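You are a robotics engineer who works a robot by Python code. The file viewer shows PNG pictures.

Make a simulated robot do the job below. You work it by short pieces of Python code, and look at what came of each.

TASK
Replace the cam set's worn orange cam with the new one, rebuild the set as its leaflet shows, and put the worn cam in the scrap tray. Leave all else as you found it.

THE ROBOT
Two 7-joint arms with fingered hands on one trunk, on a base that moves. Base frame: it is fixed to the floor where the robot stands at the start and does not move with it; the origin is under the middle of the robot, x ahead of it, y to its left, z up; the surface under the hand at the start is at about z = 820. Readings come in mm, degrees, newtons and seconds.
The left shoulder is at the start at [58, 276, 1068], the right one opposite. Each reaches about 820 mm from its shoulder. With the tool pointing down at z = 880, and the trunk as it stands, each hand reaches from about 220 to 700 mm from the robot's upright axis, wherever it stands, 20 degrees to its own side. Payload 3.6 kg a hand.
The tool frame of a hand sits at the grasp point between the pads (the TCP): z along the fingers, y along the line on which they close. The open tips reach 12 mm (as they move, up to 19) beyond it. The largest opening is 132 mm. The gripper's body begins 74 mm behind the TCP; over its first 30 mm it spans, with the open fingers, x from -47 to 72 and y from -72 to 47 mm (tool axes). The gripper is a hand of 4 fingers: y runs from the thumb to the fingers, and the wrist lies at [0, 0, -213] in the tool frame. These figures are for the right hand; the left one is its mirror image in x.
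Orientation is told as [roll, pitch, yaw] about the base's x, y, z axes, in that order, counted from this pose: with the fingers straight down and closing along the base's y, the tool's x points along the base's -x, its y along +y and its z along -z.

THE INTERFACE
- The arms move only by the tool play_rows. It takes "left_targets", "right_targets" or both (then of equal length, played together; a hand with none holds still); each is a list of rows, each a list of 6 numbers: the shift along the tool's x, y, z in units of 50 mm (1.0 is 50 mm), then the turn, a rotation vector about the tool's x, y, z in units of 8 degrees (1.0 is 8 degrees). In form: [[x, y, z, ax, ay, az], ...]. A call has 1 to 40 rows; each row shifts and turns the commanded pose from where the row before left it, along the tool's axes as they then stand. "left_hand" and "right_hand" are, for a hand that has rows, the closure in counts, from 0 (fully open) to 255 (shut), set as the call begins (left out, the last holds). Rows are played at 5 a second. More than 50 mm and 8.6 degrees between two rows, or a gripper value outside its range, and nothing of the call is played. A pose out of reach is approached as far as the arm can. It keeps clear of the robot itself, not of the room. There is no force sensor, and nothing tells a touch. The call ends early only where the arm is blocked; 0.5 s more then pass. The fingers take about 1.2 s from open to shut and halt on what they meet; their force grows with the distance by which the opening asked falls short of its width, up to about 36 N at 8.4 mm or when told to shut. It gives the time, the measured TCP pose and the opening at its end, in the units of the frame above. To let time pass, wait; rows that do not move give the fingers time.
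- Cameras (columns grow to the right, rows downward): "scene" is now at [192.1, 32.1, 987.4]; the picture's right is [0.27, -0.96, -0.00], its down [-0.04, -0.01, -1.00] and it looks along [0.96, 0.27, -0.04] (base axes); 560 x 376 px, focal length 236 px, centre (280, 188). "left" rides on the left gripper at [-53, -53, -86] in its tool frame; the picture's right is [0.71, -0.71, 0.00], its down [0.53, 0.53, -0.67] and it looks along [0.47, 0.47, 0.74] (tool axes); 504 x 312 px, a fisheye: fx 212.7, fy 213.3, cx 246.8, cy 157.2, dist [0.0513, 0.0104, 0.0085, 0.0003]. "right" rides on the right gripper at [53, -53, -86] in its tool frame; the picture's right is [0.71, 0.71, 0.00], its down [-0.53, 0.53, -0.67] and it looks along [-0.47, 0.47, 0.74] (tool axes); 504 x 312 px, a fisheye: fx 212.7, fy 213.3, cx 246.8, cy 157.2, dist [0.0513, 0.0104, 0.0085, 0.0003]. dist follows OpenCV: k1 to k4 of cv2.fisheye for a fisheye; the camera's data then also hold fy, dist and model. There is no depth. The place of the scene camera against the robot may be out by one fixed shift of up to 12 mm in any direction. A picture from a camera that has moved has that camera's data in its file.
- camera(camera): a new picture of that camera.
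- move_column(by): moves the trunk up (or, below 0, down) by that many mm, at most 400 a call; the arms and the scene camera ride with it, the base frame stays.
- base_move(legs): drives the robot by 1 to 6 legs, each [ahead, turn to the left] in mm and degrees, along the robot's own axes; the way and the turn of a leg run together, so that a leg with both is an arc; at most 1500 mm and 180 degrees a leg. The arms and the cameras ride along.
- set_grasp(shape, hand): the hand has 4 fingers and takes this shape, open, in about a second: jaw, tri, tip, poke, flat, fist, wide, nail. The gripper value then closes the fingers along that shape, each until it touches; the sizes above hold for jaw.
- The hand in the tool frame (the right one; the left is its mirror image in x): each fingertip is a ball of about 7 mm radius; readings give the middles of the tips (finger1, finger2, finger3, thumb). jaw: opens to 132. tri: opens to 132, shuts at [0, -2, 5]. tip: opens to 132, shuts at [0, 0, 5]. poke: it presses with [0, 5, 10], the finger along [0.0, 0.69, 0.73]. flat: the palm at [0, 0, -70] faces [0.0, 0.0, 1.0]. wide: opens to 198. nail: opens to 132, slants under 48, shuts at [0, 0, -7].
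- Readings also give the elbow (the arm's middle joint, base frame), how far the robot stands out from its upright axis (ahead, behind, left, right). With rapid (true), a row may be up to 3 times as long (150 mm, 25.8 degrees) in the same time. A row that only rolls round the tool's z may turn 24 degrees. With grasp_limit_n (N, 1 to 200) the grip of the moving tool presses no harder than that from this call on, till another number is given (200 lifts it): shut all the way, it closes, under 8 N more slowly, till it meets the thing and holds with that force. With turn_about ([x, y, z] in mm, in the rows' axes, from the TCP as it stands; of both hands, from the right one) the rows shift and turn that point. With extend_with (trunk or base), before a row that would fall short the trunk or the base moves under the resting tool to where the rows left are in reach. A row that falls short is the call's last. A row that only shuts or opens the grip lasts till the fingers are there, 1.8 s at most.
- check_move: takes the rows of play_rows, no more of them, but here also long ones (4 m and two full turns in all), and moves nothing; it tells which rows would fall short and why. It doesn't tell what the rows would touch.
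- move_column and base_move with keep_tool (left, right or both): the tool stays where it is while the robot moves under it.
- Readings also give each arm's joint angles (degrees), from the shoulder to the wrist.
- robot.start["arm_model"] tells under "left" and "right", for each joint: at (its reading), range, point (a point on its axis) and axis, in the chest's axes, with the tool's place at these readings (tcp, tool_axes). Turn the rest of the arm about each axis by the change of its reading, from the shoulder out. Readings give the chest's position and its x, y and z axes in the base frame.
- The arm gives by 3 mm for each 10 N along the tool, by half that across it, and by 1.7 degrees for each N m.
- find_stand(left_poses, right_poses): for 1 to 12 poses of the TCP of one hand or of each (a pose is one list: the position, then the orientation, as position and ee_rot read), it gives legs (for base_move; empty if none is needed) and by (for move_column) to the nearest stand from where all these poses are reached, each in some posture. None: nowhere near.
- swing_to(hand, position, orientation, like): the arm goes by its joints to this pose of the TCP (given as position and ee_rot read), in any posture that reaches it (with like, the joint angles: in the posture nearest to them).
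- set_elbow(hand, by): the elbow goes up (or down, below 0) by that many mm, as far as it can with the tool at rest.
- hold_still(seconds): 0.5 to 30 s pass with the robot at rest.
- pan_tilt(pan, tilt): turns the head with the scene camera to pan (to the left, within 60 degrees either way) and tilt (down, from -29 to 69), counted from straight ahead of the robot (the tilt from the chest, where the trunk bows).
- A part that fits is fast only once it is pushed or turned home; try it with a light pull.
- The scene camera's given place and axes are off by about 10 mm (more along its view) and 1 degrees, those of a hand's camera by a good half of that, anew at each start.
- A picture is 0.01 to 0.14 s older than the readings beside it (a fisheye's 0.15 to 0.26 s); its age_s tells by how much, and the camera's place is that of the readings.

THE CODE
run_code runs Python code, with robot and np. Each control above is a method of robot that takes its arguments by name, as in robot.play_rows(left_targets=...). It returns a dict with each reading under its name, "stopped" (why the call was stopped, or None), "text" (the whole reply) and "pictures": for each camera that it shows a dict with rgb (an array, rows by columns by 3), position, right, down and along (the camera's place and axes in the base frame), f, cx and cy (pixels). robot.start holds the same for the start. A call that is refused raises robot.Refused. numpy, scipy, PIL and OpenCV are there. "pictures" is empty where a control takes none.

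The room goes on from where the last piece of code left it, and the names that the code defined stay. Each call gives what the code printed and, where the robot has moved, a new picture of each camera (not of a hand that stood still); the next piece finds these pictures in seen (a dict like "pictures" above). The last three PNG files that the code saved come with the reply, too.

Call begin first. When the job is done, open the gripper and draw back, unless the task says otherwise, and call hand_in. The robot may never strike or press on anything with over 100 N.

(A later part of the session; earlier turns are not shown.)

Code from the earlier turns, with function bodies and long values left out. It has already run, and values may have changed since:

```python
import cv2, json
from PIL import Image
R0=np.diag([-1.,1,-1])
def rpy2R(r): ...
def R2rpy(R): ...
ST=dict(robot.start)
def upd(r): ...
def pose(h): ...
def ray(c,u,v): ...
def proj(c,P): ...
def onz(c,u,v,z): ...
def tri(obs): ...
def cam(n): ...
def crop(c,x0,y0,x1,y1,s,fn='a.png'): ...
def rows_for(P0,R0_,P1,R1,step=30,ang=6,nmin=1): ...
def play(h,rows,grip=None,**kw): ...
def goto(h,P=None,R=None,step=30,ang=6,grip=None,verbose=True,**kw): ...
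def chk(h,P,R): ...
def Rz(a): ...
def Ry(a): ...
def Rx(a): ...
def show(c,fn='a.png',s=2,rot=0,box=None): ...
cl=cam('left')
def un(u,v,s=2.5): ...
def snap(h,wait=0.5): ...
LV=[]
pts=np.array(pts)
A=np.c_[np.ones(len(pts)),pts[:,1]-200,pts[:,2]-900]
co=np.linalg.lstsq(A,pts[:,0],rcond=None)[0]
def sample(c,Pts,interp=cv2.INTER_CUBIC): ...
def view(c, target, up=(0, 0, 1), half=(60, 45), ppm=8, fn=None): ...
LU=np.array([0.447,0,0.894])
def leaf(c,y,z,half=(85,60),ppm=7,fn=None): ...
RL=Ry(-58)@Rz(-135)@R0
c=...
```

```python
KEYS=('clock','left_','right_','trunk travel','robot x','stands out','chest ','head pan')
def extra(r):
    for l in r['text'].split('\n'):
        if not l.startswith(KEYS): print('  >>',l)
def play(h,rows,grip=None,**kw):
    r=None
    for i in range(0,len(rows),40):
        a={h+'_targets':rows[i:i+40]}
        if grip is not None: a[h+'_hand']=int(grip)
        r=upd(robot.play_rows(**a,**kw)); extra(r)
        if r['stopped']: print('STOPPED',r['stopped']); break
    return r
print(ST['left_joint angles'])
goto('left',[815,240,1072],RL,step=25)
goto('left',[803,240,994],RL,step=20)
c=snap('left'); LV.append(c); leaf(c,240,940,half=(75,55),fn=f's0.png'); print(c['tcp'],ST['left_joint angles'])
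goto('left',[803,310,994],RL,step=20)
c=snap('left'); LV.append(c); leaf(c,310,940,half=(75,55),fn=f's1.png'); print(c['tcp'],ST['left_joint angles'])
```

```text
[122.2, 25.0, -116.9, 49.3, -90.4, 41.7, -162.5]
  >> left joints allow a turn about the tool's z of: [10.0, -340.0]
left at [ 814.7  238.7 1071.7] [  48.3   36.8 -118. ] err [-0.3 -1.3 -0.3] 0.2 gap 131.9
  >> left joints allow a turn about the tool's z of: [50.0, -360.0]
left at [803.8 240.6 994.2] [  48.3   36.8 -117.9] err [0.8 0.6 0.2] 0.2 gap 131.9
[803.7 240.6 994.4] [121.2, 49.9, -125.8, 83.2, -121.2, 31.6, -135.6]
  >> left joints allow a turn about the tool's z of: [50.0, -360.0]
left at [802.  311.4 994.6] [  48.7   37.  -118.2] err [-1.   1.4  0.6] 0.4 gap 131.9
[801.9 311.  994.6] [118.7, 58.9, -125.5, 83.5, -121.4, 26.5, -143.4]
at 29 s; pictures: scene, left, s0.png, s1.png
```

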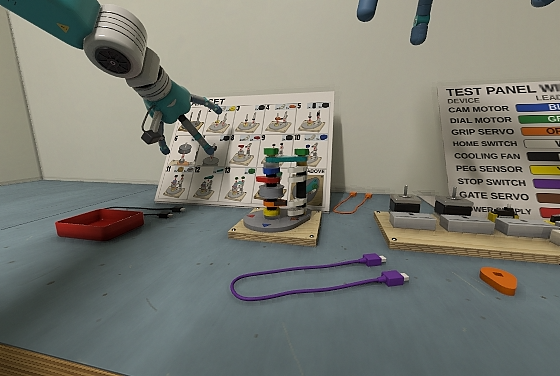

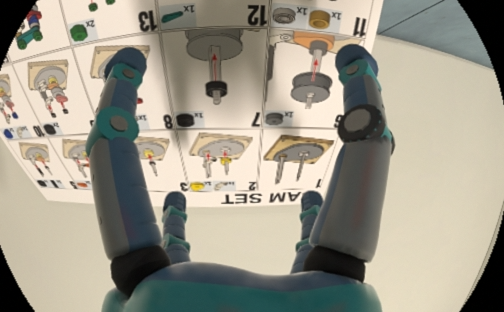

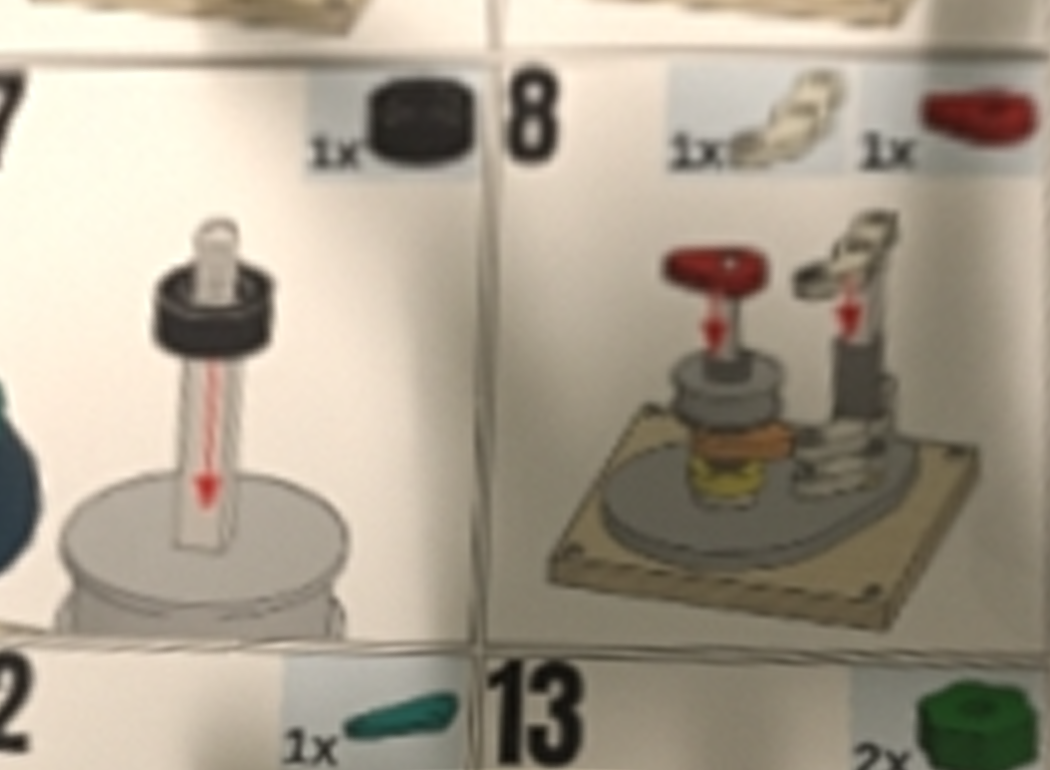

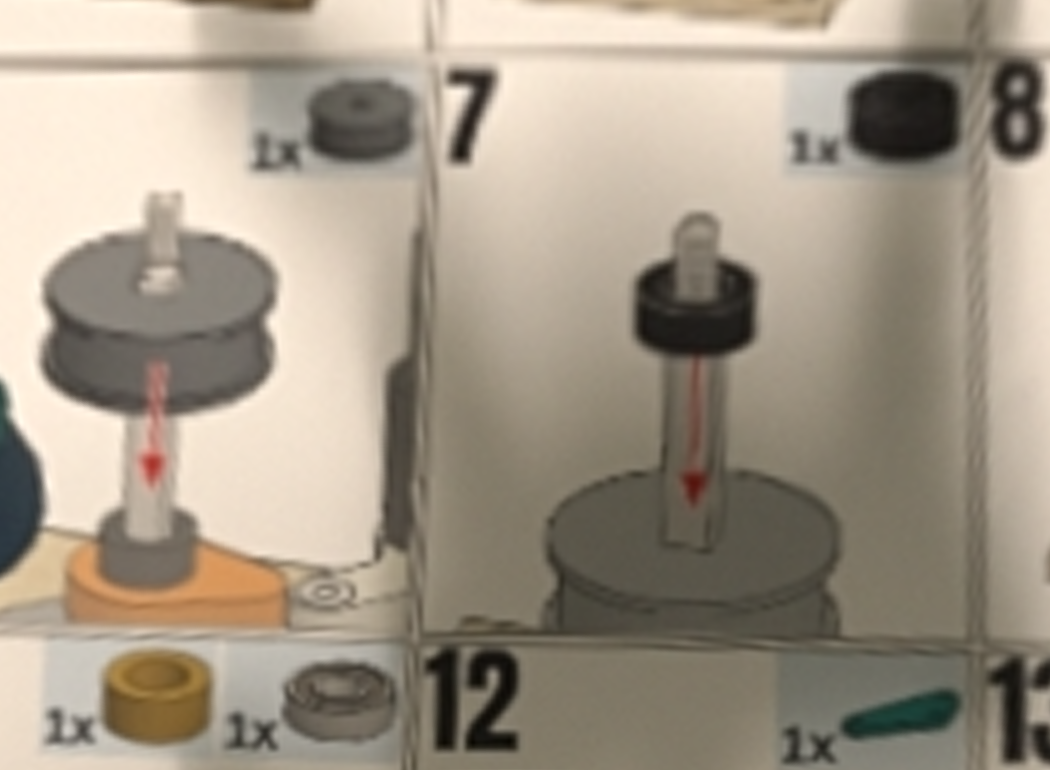

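```python
KEYS=KEYS+('left joints allow','right joints allow')
goto('left',[762,320,915],RL,step=20)
c=snap('left'); LV.append(c); leaf(c,315,860,half=(75,55),fn=f's0.png'); print(c['tcp'],ST['left_joint angles'])
goto('left',[762,215,918],RL,step=20)
c=snap('left'); LV.append(c); leaf(c,190,860,half=(85,55),fn=f's1.png'); print(c['tcp'],ST['left_joint angles'])
```

```text
left at [762.2 320.4 914.8] [  48.6   36.9 -117.6] err [ 0.2  0.4 -0.2] 0.3 gap 131.9
[762.2 320.3 915. ] [107.0, 64.7, -118.0, 95.4, -146.7, 34.3, -125.7]
left at [762.  215.5 917. ] [  48.7   36.9 -117.6] err [ 0.   0.5 -1. ] 0.3 gap 131.9
[762.  215.  917.3] [108.9, 51.8, -114.7, 95.2, -142.7, 45.2, -121.2]
at 33 s; pictures: scene, left, s0.png, s1.png
```

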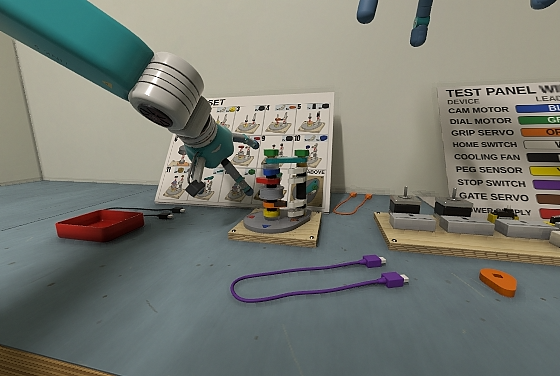

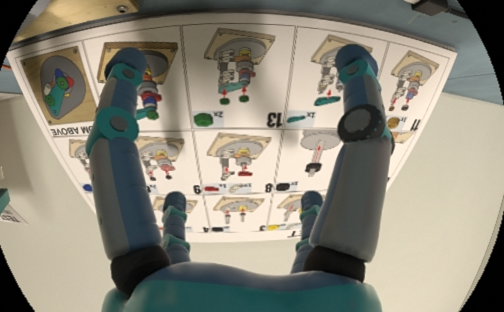

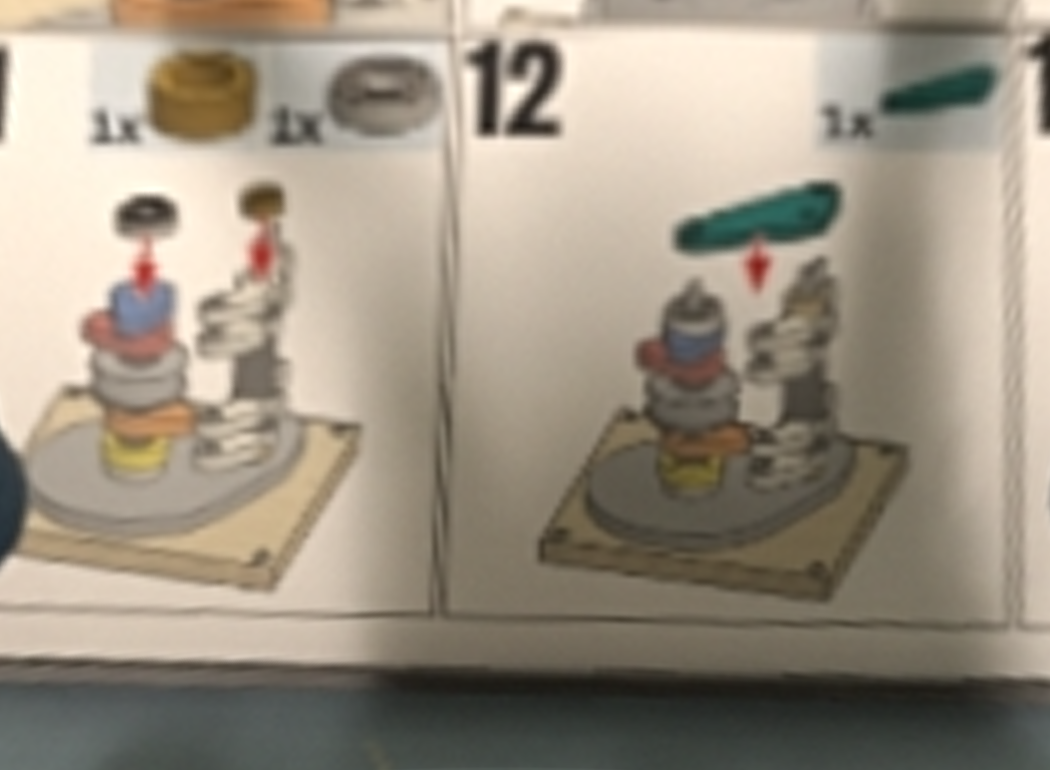

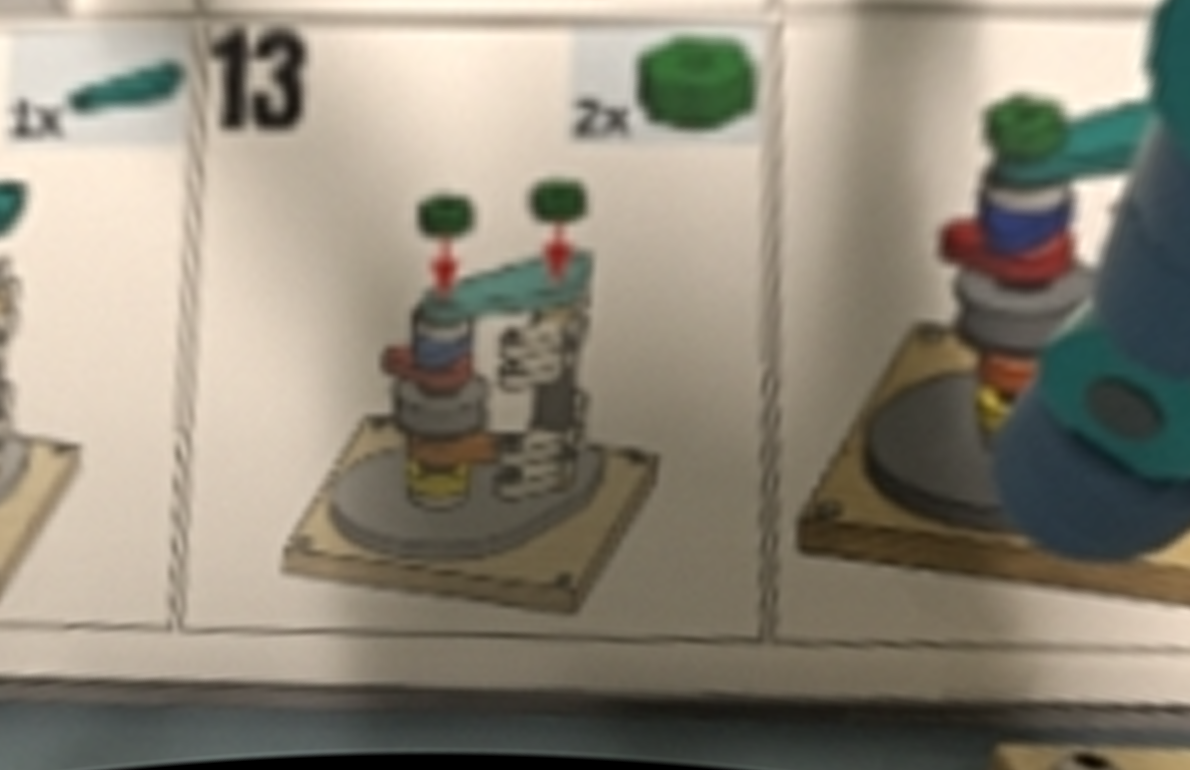

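```python
leaf(LV[-1],45,860,half=(50,55),ppm=7,fn='s0.png')
goto('left',[775,230,1050],Ry(-35)@Rz(-135)@R0,step=25)
goto('left',[790,85,1050],step=25)
c=snap('left'); LV.append(c); leaf(c,85,900,half=(85,100),ppm=6,fn=f's1.png'); print(c['tcp'],ST['left_joint angles'])
```

```text
>> left hand out of reach, approached as far as the arm can: row 5 (row 5: joint 7 at its end (1 is at the shoulder); short by 11.0 mm and 2.0 degrees)
left at [ 771.3  227.1 1015.3] [  31.3   27.4 -127.3] err [ -3.7  -2.9 -34.7] 5.7 gap 131.9
  >> left hand out of reach, approached as far as the arm can: row 6 (row 6: joint 7 at its end (1 is at the shoulder); short by 22.0 mm and 0.0 degrees)
left at [ 789.1  106.9 1046.9] [  31.3   27.4 -127.3] err [-0.9 21.9 -3.1] 0.0 gap 131.9
[ 789.3  106.9 1046.4] [115.6, 33.1, -94.9, 56.9, -91.9, 62.3, -172.8]
at 37 s; pictures: scene, left, s0.png, s1.png
```

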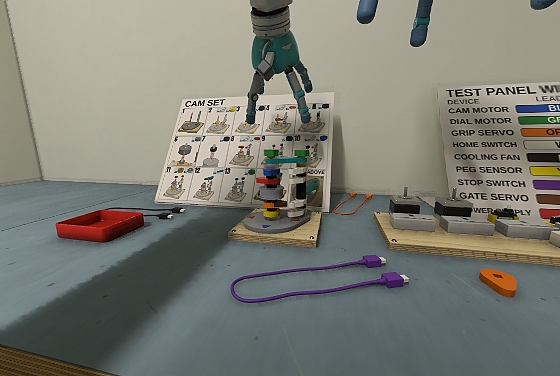

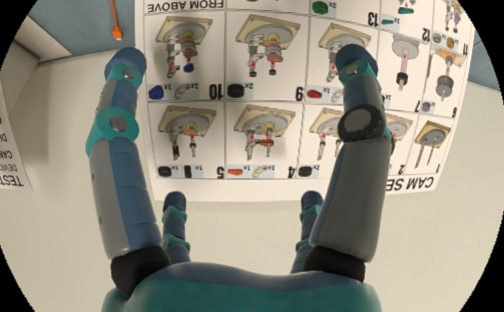

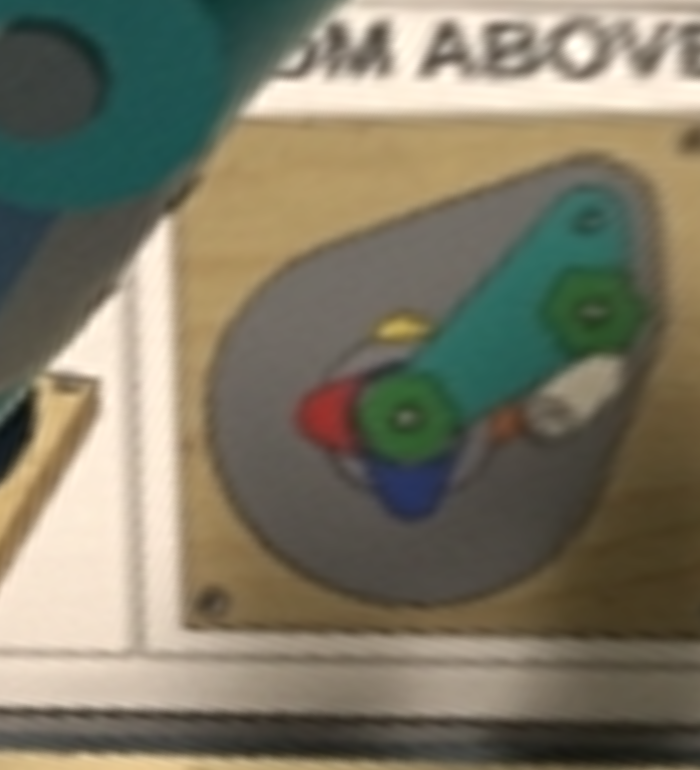

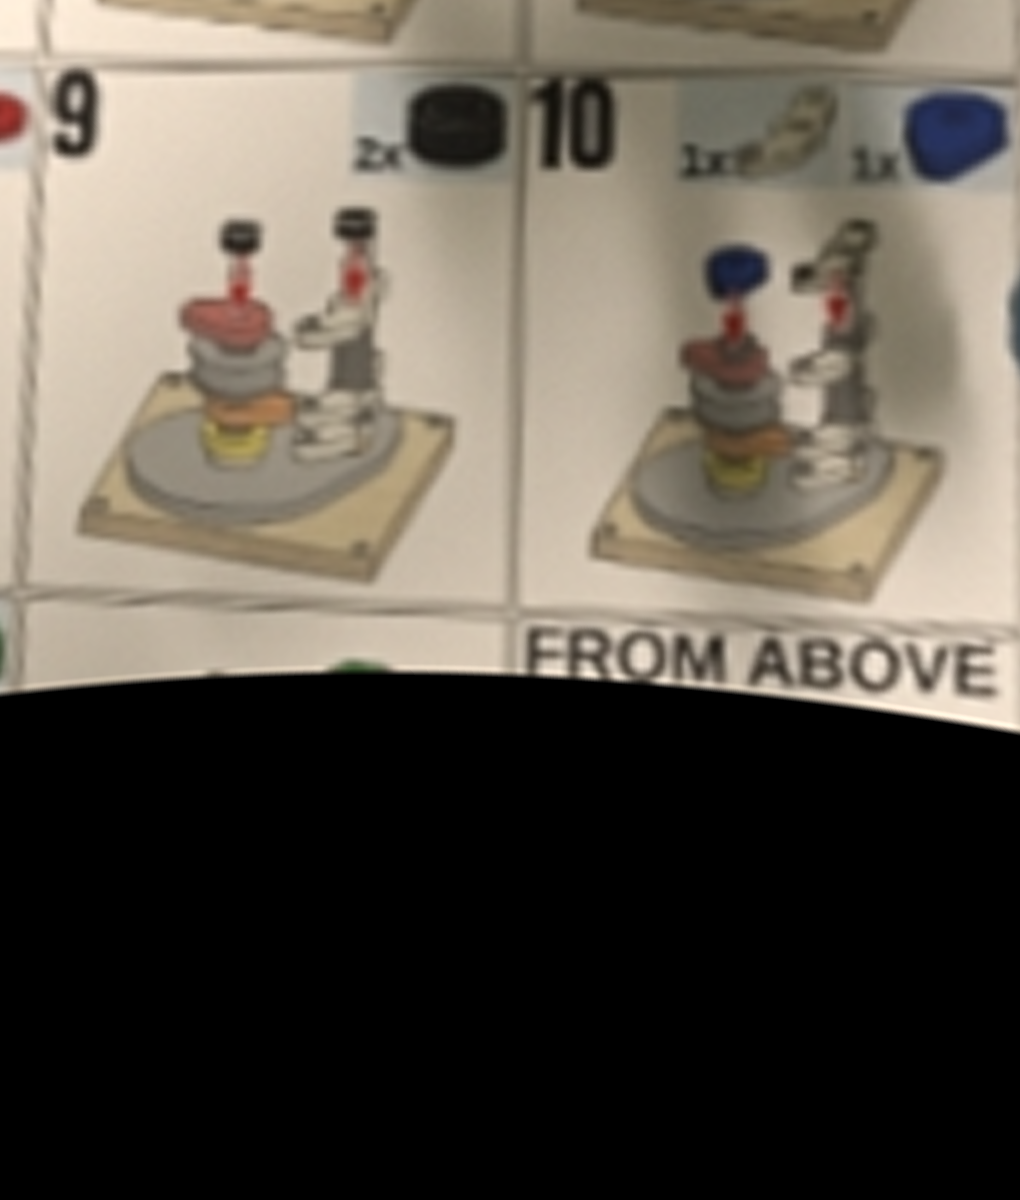

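```python
goto('left',[640,200,1080],Ry(-25)@Rz(-110)@R0,step=30)
goto('right',[540,-230,1060],[0,0,0],step=30)
goto('left',[560,200,1020],[0,0,-90],step=30)
ims=[]
for sh in ['tip','tri','nail','poke']:
    r=upd(robot.set_grasp(shape=sh,hand='left')); print(sh,ST['left_fingertips'],ST['left_finger_gap'])
    a=cam('scene')['rgb'][:190,60:300]
    r=play('left',[[0]*6],grip=205); robot.hold_still(seconds=1); upd(robot.hold_still(seconds=.5)); print('   ',ST['left_fingertips'],ST['left_finger_gap'])
    b=cam('scene')['rgb'][:190,60:300]
    ims.append(np.vstack([a,b]))
Image.fromarray(np.hstack(ims)).resize((1920,760),Image.BICUBIC).save('a.png')
upd(robot.set_grasp(shape='jaw',hand='left'));
```

```text
left at [ 636.8  197.3 1079.7] [  23.8    8.3 -108.3] err [-3.2 -2.7 -0.3] 0.2 gap 131.9
right at [ 538.7 -226.6 1062.2] [-0.1  0.2 -0.1] err [-1.3  3.4  2.2] 0.2 gap 131.9
left at [ 564.1  200.4 1019.7] [  0.1   0.2 -89.9] err [ 4.1  0.4 -0.3] 0.2 gap 131.9
tip [[-92.9, -0.3, -6.2], [0.8, 73.1, 4.7], [92.5, -0.1, -7.0], [0.2, -73.4, 5.6]] 131.9
    [[-94.9, -0.2, -7.6], [0.5, 18.9, 5.4], [94.3, -0.1, -7.6], [0.2, -19.8, 5.5]] 26.0
tri [[-71.4, 0.4, 5.7], [0.1, 71.5, 5.9], [72.0, -0.1, 4.9], [-0.3, -71.8, 5.6]] 124.2
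    [[-18.4, -0.4, 4.9], [-0.3, 18.9, 5.6], [18.6, 0.4, 5.2], [0.0, -19.2, 5.2]] 26.2
nail [[-93.4, -0.5, -6.2], [-0.4, 70.7, 7.3], [92.6, -0.7, -5.3], [-0.4, -72.5, 5.8]] 125.1
    [[-93.6, 0.1, -8.5], [-0.4, 20.9, -6.7], [93.4, 0.4, -8.0], [0.3, -19.8, -7.6]] 26.1
poke [[-17.8, -0.3, -25.7], [-0.2, 17.6, -25.6], [18.2, 0.0, -25.7], [-0.5, 0.8, 5.5]] 0.0
    [[-19.0, 0.0, -26.8], [-0.1, 18.8, -26.6], [20.3, -0.3, -27.1], [-0.4, -0.4, 6.3]] 0.0
at 67 s; pictures: scene, right, left, a.png
```

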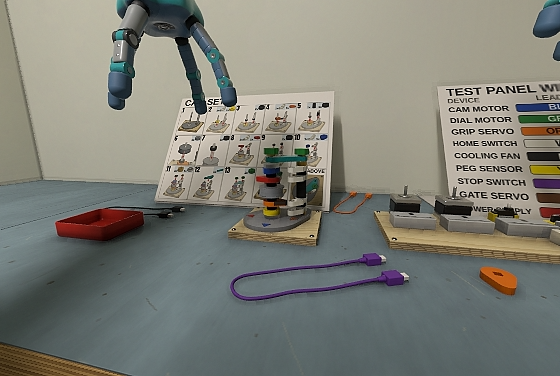

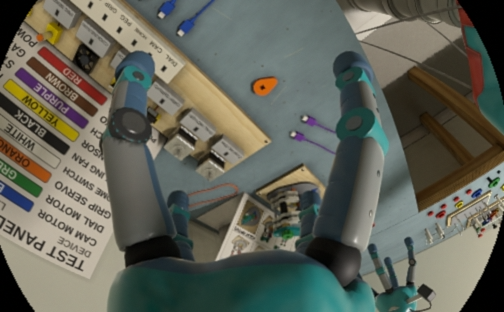

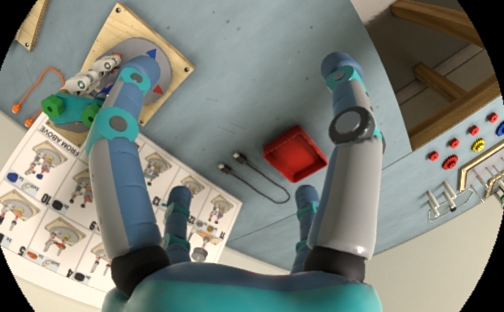

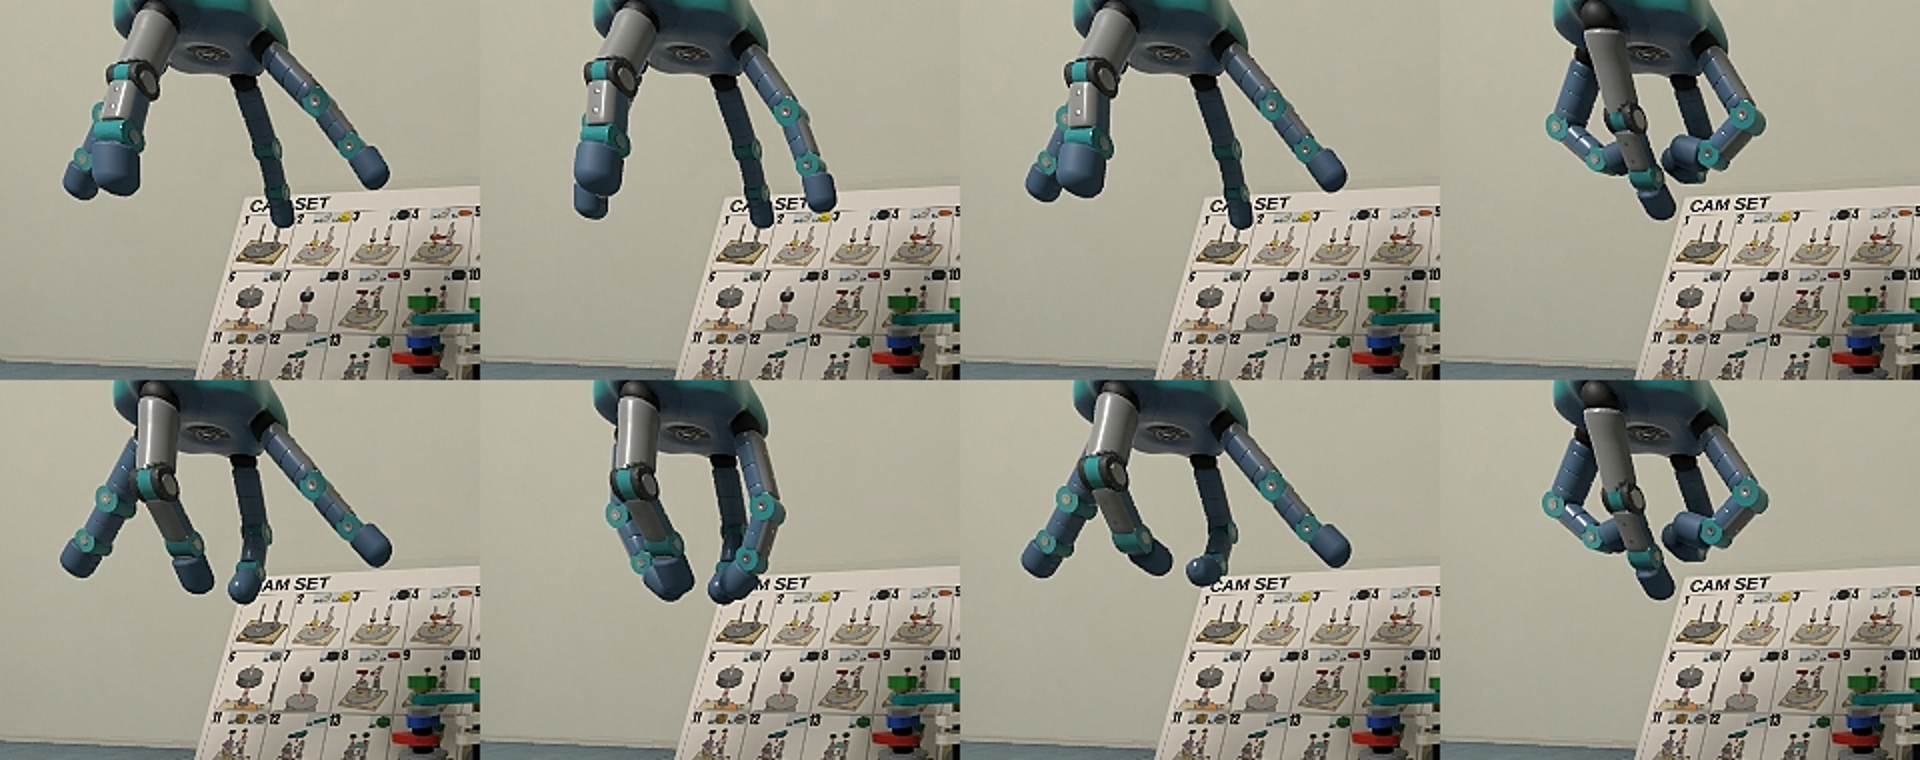

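```python
r=upd(robot.move_column(by=60)); extra(r); print(pose('left')[0],ST['chest position'])
CV={'left':[],'right':[]}
ims=[]
goto('left',[600,150,1050],[0,0,-120])
for yaw,P in [(-120,[670,95,1030]),(-75,[670,85,1030]),(-30,[685,80,1030]),(15,[695,80,1030])]:
    goto('left',P,[0,0,yaw]); c=snap('left'); CV['left'].append(c); ims.append(c['rgb']); print(ST['left_joint angles'])
Image.fromarray(np.vstack([np.hstack(ims[:2]),np.hstack(ims[2:])])).resize((2016,1248),Image.BICUBIC).save('a.png')
```

```text
[ 564.6  200.3 1079.2] [91.4, 0.1, 1107.7]
left at [ 598.1  151.2 1049.5] [   0.2    0.1 -119.9] err [-1.9  1.2 -0.5] 0.2 gap 131.0
left at [ 670.8   95.4 1030.9] [   0.     0.  -119.7] err [0.8 0.4 0.9] 0.3 gap 131.0
[102.4, 24.1, -71.1, 43.7, -84.2, 99.8, -168.2]
left at [ 669.5   82.7 1028.3] [ -0.3  -0.1 -75.3] err [-0.5 -2.3 -1.7] 0.4 gap 131.0
[103.2, 21.7, -72.1, 40.7, -83.2, 99.5, -124.3]
left at [ 685.9   80.1 1031.1] [ -0.2   0.  -29.7] err [0.9 0.1 1.1] 0.4 gap 131.0
[105.4, 15.6, -73.8, 26.7, -83.1, 99.5, -86.2]
  >> left hand out of reach, approached as far as the arm can: row 8 (row 8: the arm is stretched; short by 3.0 mm and 6.0 degrees)
left at [ 691.4   82.2 1031.5] [-0.2  0.1  9.6] err [-3.6  2.2  1.5] 5.4 gap 131.0
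[106.9, 9.3, -74.3, 12.6, -83.8, 100.0, -54.8]
at 79 s; pictures: scene, right, left
```

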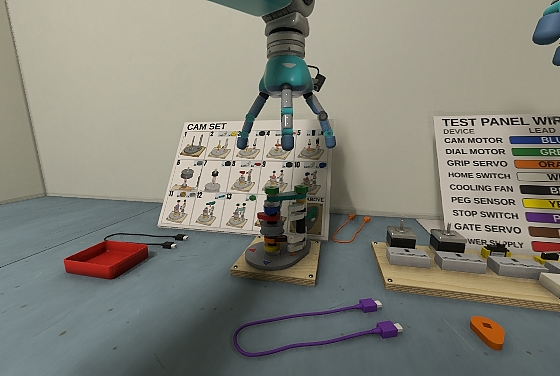

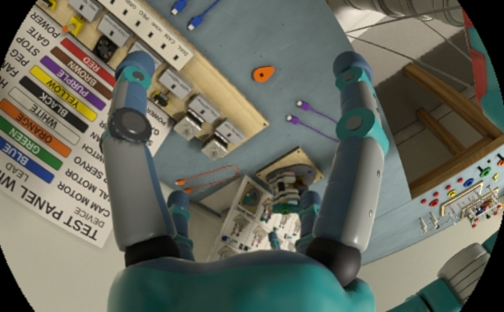

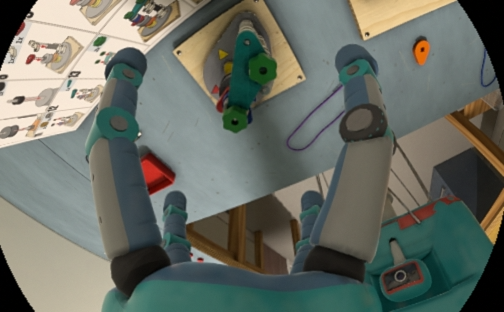

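View /workdir/runs/start0/a.png

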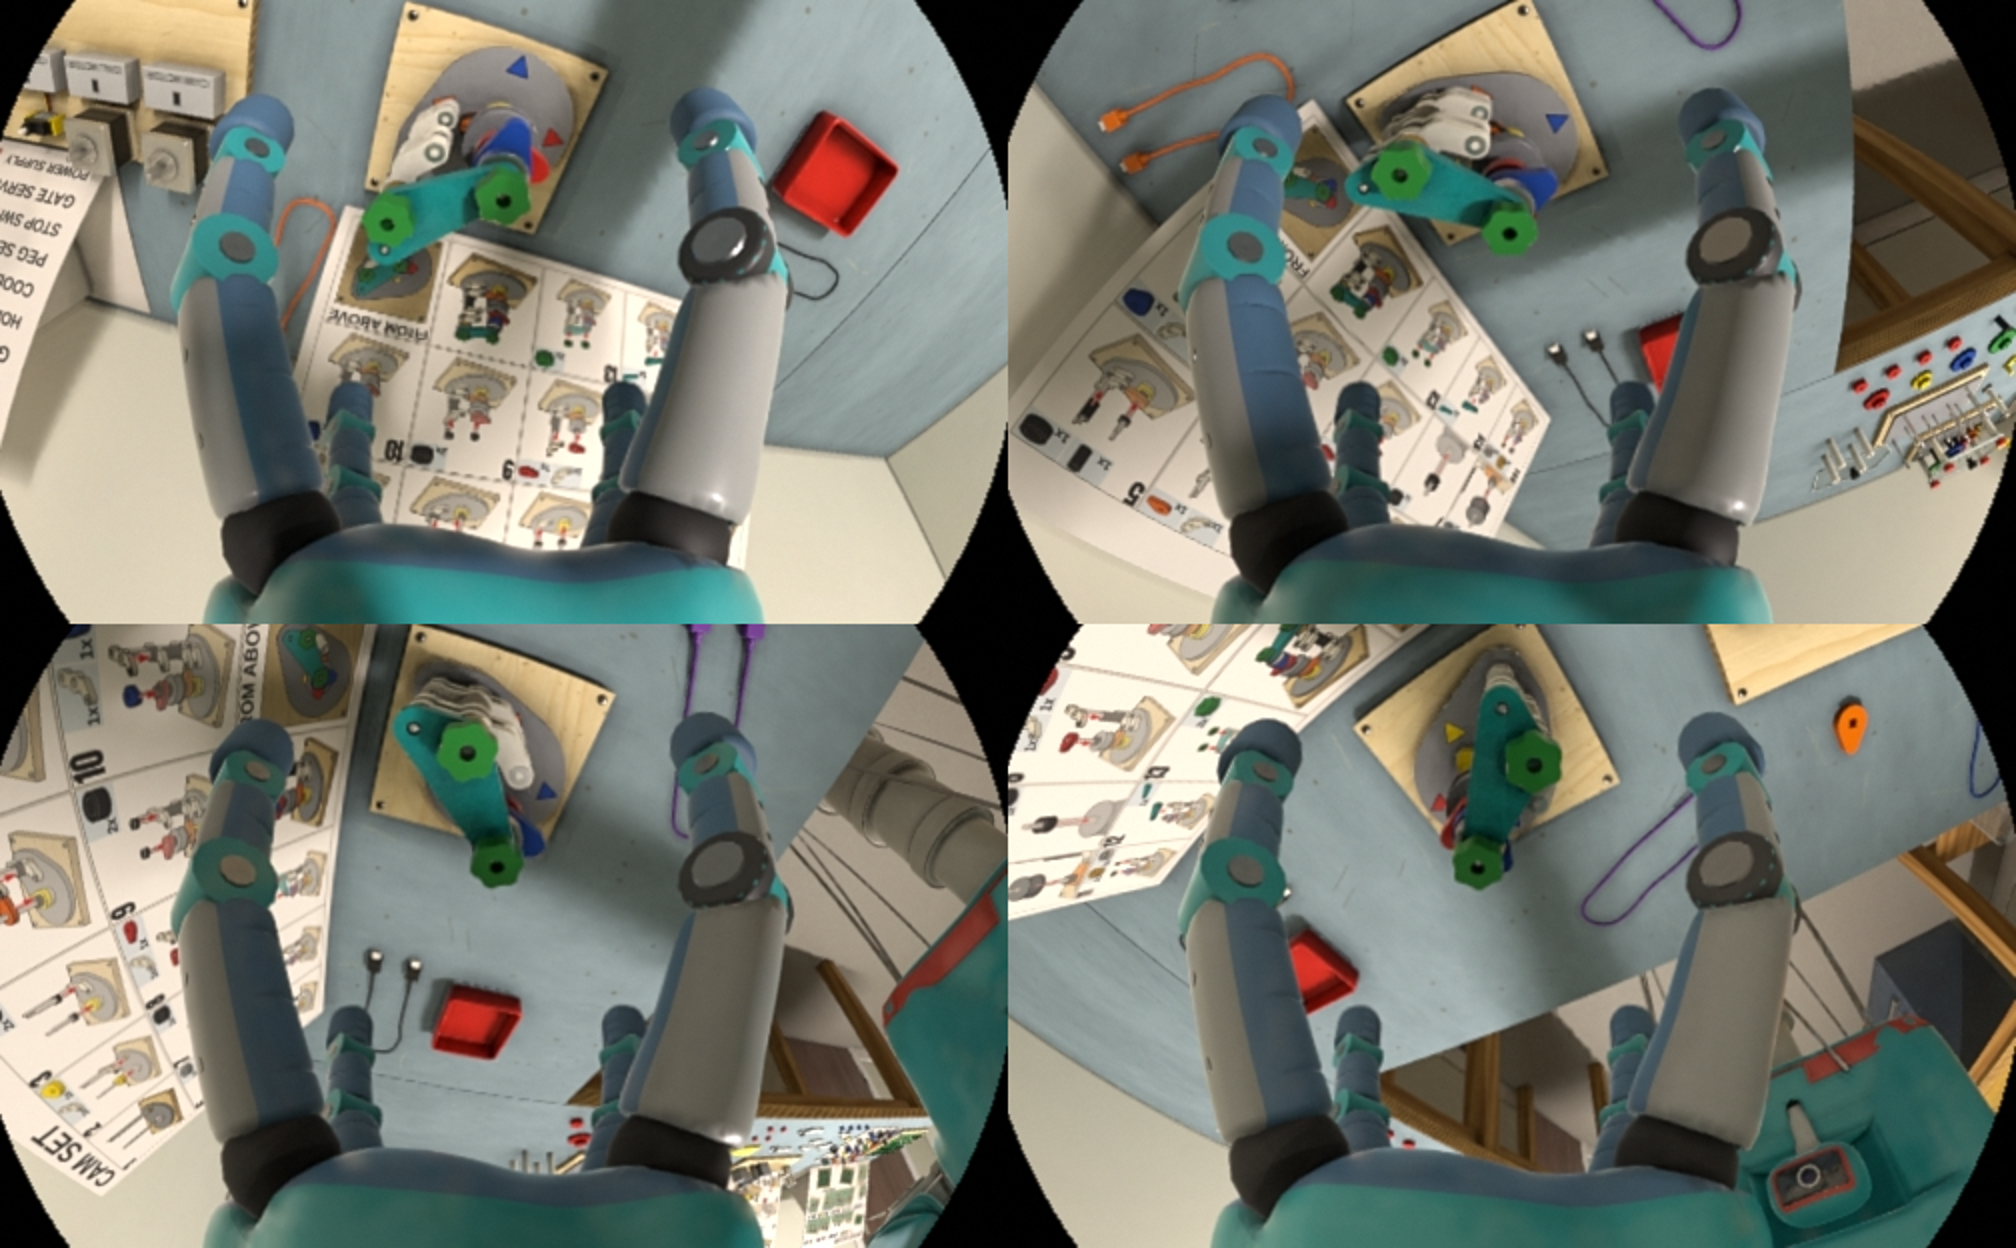

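```python
goto('left',[590,130,1060],[0,0,10])
r=upd(robot.base_move(legs=[[70,0]])); extra(r); print(r['stopped'],ST['robot x, y, heading'],ST['chest position'])
upd(robot.pan_tilt(pan=14,tilt=20))
CV={'left':[],'right':[]}
def sheet(ims,fn='a.png',cols=2,s=1.5):
    h=max(i.shape[0] for i in ims); w=max(i.shape[1] for i in ims)
    rows=(len(ims)+cols-1)//cols; out=np.zeros((rows*h,cols*w,3),np.uint8)
    for k,i in enumerate(ims): out[k//cols*h:k//cols*h+i.shape[0],k%cols*w:k%cols*w+i.shape[1]]=i
    Image.fromarray(out).resize((int(out.shape[1]*s),int(out.shape[0]*s)),Image.BICUBIC).save(fn)
for yaw,P in [(100,[690,90,1030]),(55,[690,90,1020]),(10,[690,90,1040]),(-35,[685,80,1020]),(-80,[670,85,1040]),(-120,[670,95,1020])]:
    goto('left',P,[0,0,yaw]); c=snap('left',0.7); CV['left'].append(c); print(ST['left_joint angles'],c['tcp'])
sheet([c['rgb'] for c in CV['left']],cols=3,s=1.25)
```

```text
left at [ 588.1  131.4 1057.6] [ 0.1 -0.1 10.1] err [-1.9  1.4 -2.4] 0.2 gap 131.0
None [149.2, 0.6, -0.0] [160.4, -0.4, 1106.1]
left at [ 690.8   88.9 1030.8] [ 0.  -0.1 99.9] err [ 0.8 -1.1  0.8] 0.1 gap 131.0
[105.6, 33.5, -79.8, 65.8, -73.5, 93.8, 64.3] [ 690.6   89.1 1030.7]
left at [ 687.9   89.6 1019.3] [ 0.1  0.1 55.2] err [-2.1 -0.4 -0.7] 0.2 gap 131.0
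[103.0, 33.5, -76.9, 67.1, -76.4, 94.5, 20.7] [ 688.1   89.3 1019.7]
left at [ 691.8   90.  1037.9] [-0.   0.1  9.6] err [ 1.8  0.  -2.1] 0.4 gap 131.0
[103.3, 32.8, -73.6, 64.8, -77.8, 98.0, -25.7] [ 689.8   91.2 1040.2]
left at [ 686.    79.2 1019.3] [  0.3  -0.2 -35.2] err [ 1.  -0.8 -0.7] 0.4 gap 131.0
[100.7, 31.6, -71.9, 67.1, -80.6, 97.2, -67.8] [ 685.1   79.  1019.5]
left at [ 671.3   85.4 1040.3] [ -0.   -0.1 -80. ] err [1.3 0.4 0.3] 0.1 gap 131.0
[100.8, 33.7, -68.6, 70.8, -80.4, 100.4, -110.4] [ 671.2   85.2 1041.5]
left at [ 670.5   95.6 1018.2] [   0.     0.  -119.8] err [ 0.5  0.6 -1.8] 0.2 gap 131.0
[97.3, 35.1, -67.5, 74.4, -82.8, 99.5, -149.2] [ 670.4   95.7 1018.3]
at 101 s; pictures: scene, right, left, a.png
```

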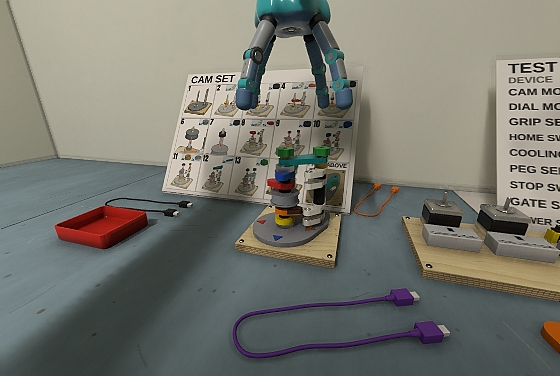

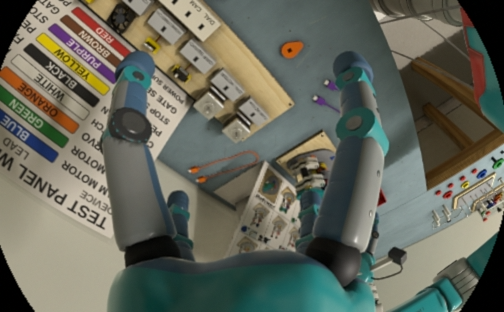

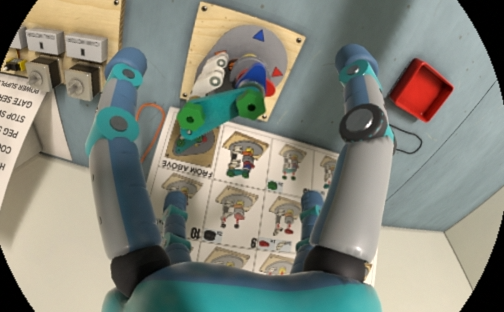

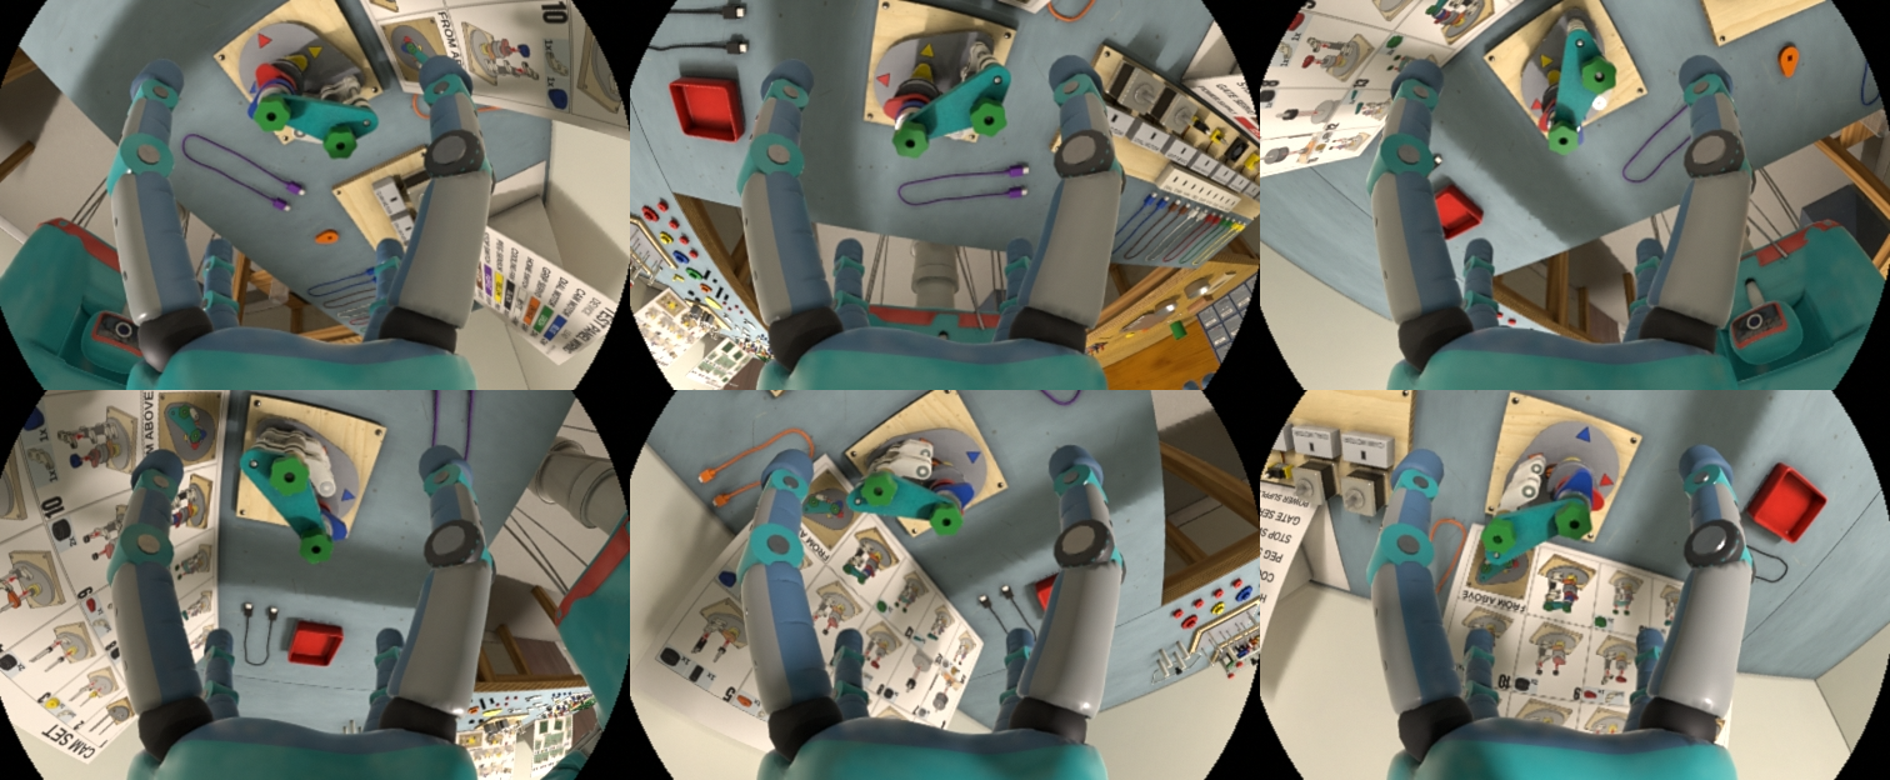

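```python
def sh(k,u,v,cols=3,s=1.25): return ((u+0.5)/s-0.5-504*(k%cols),(v+0.5)/s-0.5-312*(k//cols))
L=CV['left']
nA=[(271,117),(908,142),(1563,141),(316,549),(947,522),(1574,522)]
nB=[(338,146),(988,118),(1599,75),(289,475),(879,491),(1500,537)]
for n in (nA,nB): print(tri([(L[k],*sh(k,*p)) for k,p in enumerate(n)]))
for c in L[:2]:
    Rc=np.c_[c['right'],c['down'],c['along']]; print(np.round(c['R'].T@(c['position']-c['tcp']),2).tolist(), np.round(c['R'].T@Rc,4).tolist())
```

```text
(array([673.7, 103.6, 955.9]), [array([ 3.5, -2.7]), array([4. , 0.2]), array([ 3.3, -0.4]), array([1.9, 1.4]), array([1.2, 0.3]), array([5.4, 2.4])])
(array([698.3,  57.2, 952.6]), [array([ 4.8, -2.8]), array([3.1, 0.2]), array([3.7, 1.1]), array([2.7, 2.5]), array([ 1.7, -0.5]), array([3.1, 1.1])])
[-53.08, -51.97, -85.41] [[0.7055, 0.5252, 0.4758], [-0.7087, 0.5241, 0.4723], [-0.0013, -0.6703, 0.7421]]
[-53.63, -53.11, -85.59] [[0.7071, 0.5257, 0.473], [-0.7072, 0.5273, 0.4708], [-0.0019, -0.6675, 0.7445]]
at 101 s; pictures: none, as the robot has not moved
```

```python
r=robot.camera(camera='left'); print([k for k in r.keys()]); print(r['text'])
def snap(h,wait=1.0):
    if wait: upd(robot.hold_still(seconds=wait))
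    r=robot.camera(camera=h); c=dict(r['pictures'][h])
    if h+'_position' in r: upd(r)
    if h!='scene': c['tcp'],c['R']=pose(h)
    c['h']=h; return c
def Rlook(h,az,tilt):
    # tool tilted by `tilt` from down toward azimuth az, with the camera looking the same way
    return Rz(az)@Ry(-tilt)@Rz(-135 if h=='left' else -45)@R0
goto('left',[580,110,1010],Rlook('left',0,30))
goto('left',[585,95,935],Rlook('left',0,30))
for i in range(4):
    upd(robot.hold_still(seconds=0.5)); print(pose('left')[0],ST['left_ee_rot'])
c=snap('left',0); CV['left'].append(c); view(c,[678,85,895],half=(75,80),ppm=6,fn='s0.png')
Rc=np.c_[c['right'],c['down'],c['along']]; print(np.round(c['R'].T@(c['position']-c['tcp']),2).tolist(), np.round(c['R'].T@Rc,4).tolist())
```

```text
['stopped', 'text', 'taken', 'pictures']
taken
left at [ 578.9  110.2 1010. ] [  22.3   20.9 -131.4] err [-1.1  0.2  0. ] 0.6 gap 131.0
left at [584.8  96.  934.7] [  22.3   21.  -130.7] err [-0.2  1.  -0.3] 0.3 gap 131.0
[584.7  96.  934.7] [22.3, 20.9, -130.8]
[584.7  96.  934.8] [22.3, 20.9, -130.8]
[584.8  96.  934.8] [22.3, 20.9, -130.8]
[584.8  96.  934.8] [22.3, 20.9, -130.8]
[-53.06, -53.02, -85.64] [[0.707, 0.5272, 0.4713], [-0.7072, 0.5261, 0.4723], [0.001, -0.6672, 0.7448]]
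at 105 s; pictures: scene, left, s0.png
```

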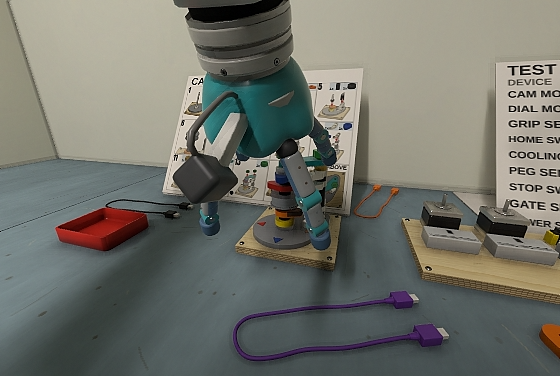

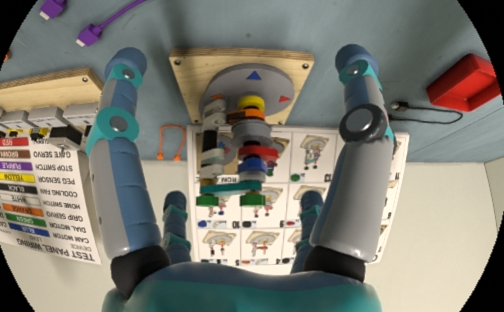

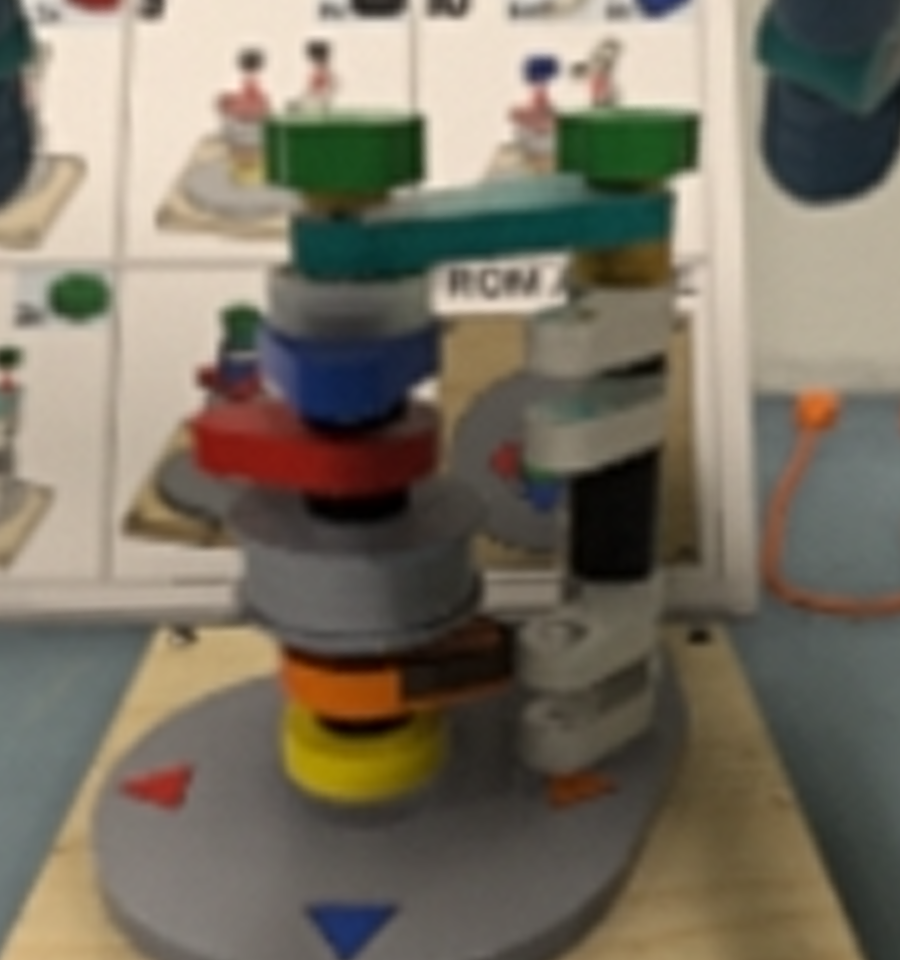

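```python
SH=np.array([674,103,0.])
def sidepose(h,az,d,z,tilt=35):
    return SH+np.array([-d*np.cos(np.radians(az)),-d*np.sin(np.radians(az)),z]),Rlook(h,az,tilt)
goto('left',*sidepose('left',-20,100,930))
for i,(az,d,z,t) in enumerate([(-45,85,925,40),(-85,85,925,40)]):
    goto('left',*sidepose('left',az,d,z,t)); c=snap('left'); CV['left'].append(c); view(c,[682,90,895],half=(75,80),ppm=6,fn=f's{i}.png'); print(ST['left_joint angles'])
```

```text
left at [580.3 135.5 928.3] [  26.1   23.5 -149.2] err [ 0.3 -1.7 -1.7] 0.5 gap 131.0
left at [614.1 163.2 926.3] [  31.    27.4 -172.5] err [0.2 0.1 1.3] 0.5 gap 131.0
[102.9, 71.4, -109.3, 127.1, -121.7, 28.9, -172.8]
left at [667.  188.5 927.4] [ 30.9  26.7 148. ] err [0.4 0.8 2.4] 0.5 gap 131.0
[120.9, 51.4, -146.7, 91.7, -161.4, -40.1, -152.8]
at 112 s; pictures: scene, left, s0.png, s1.png
```

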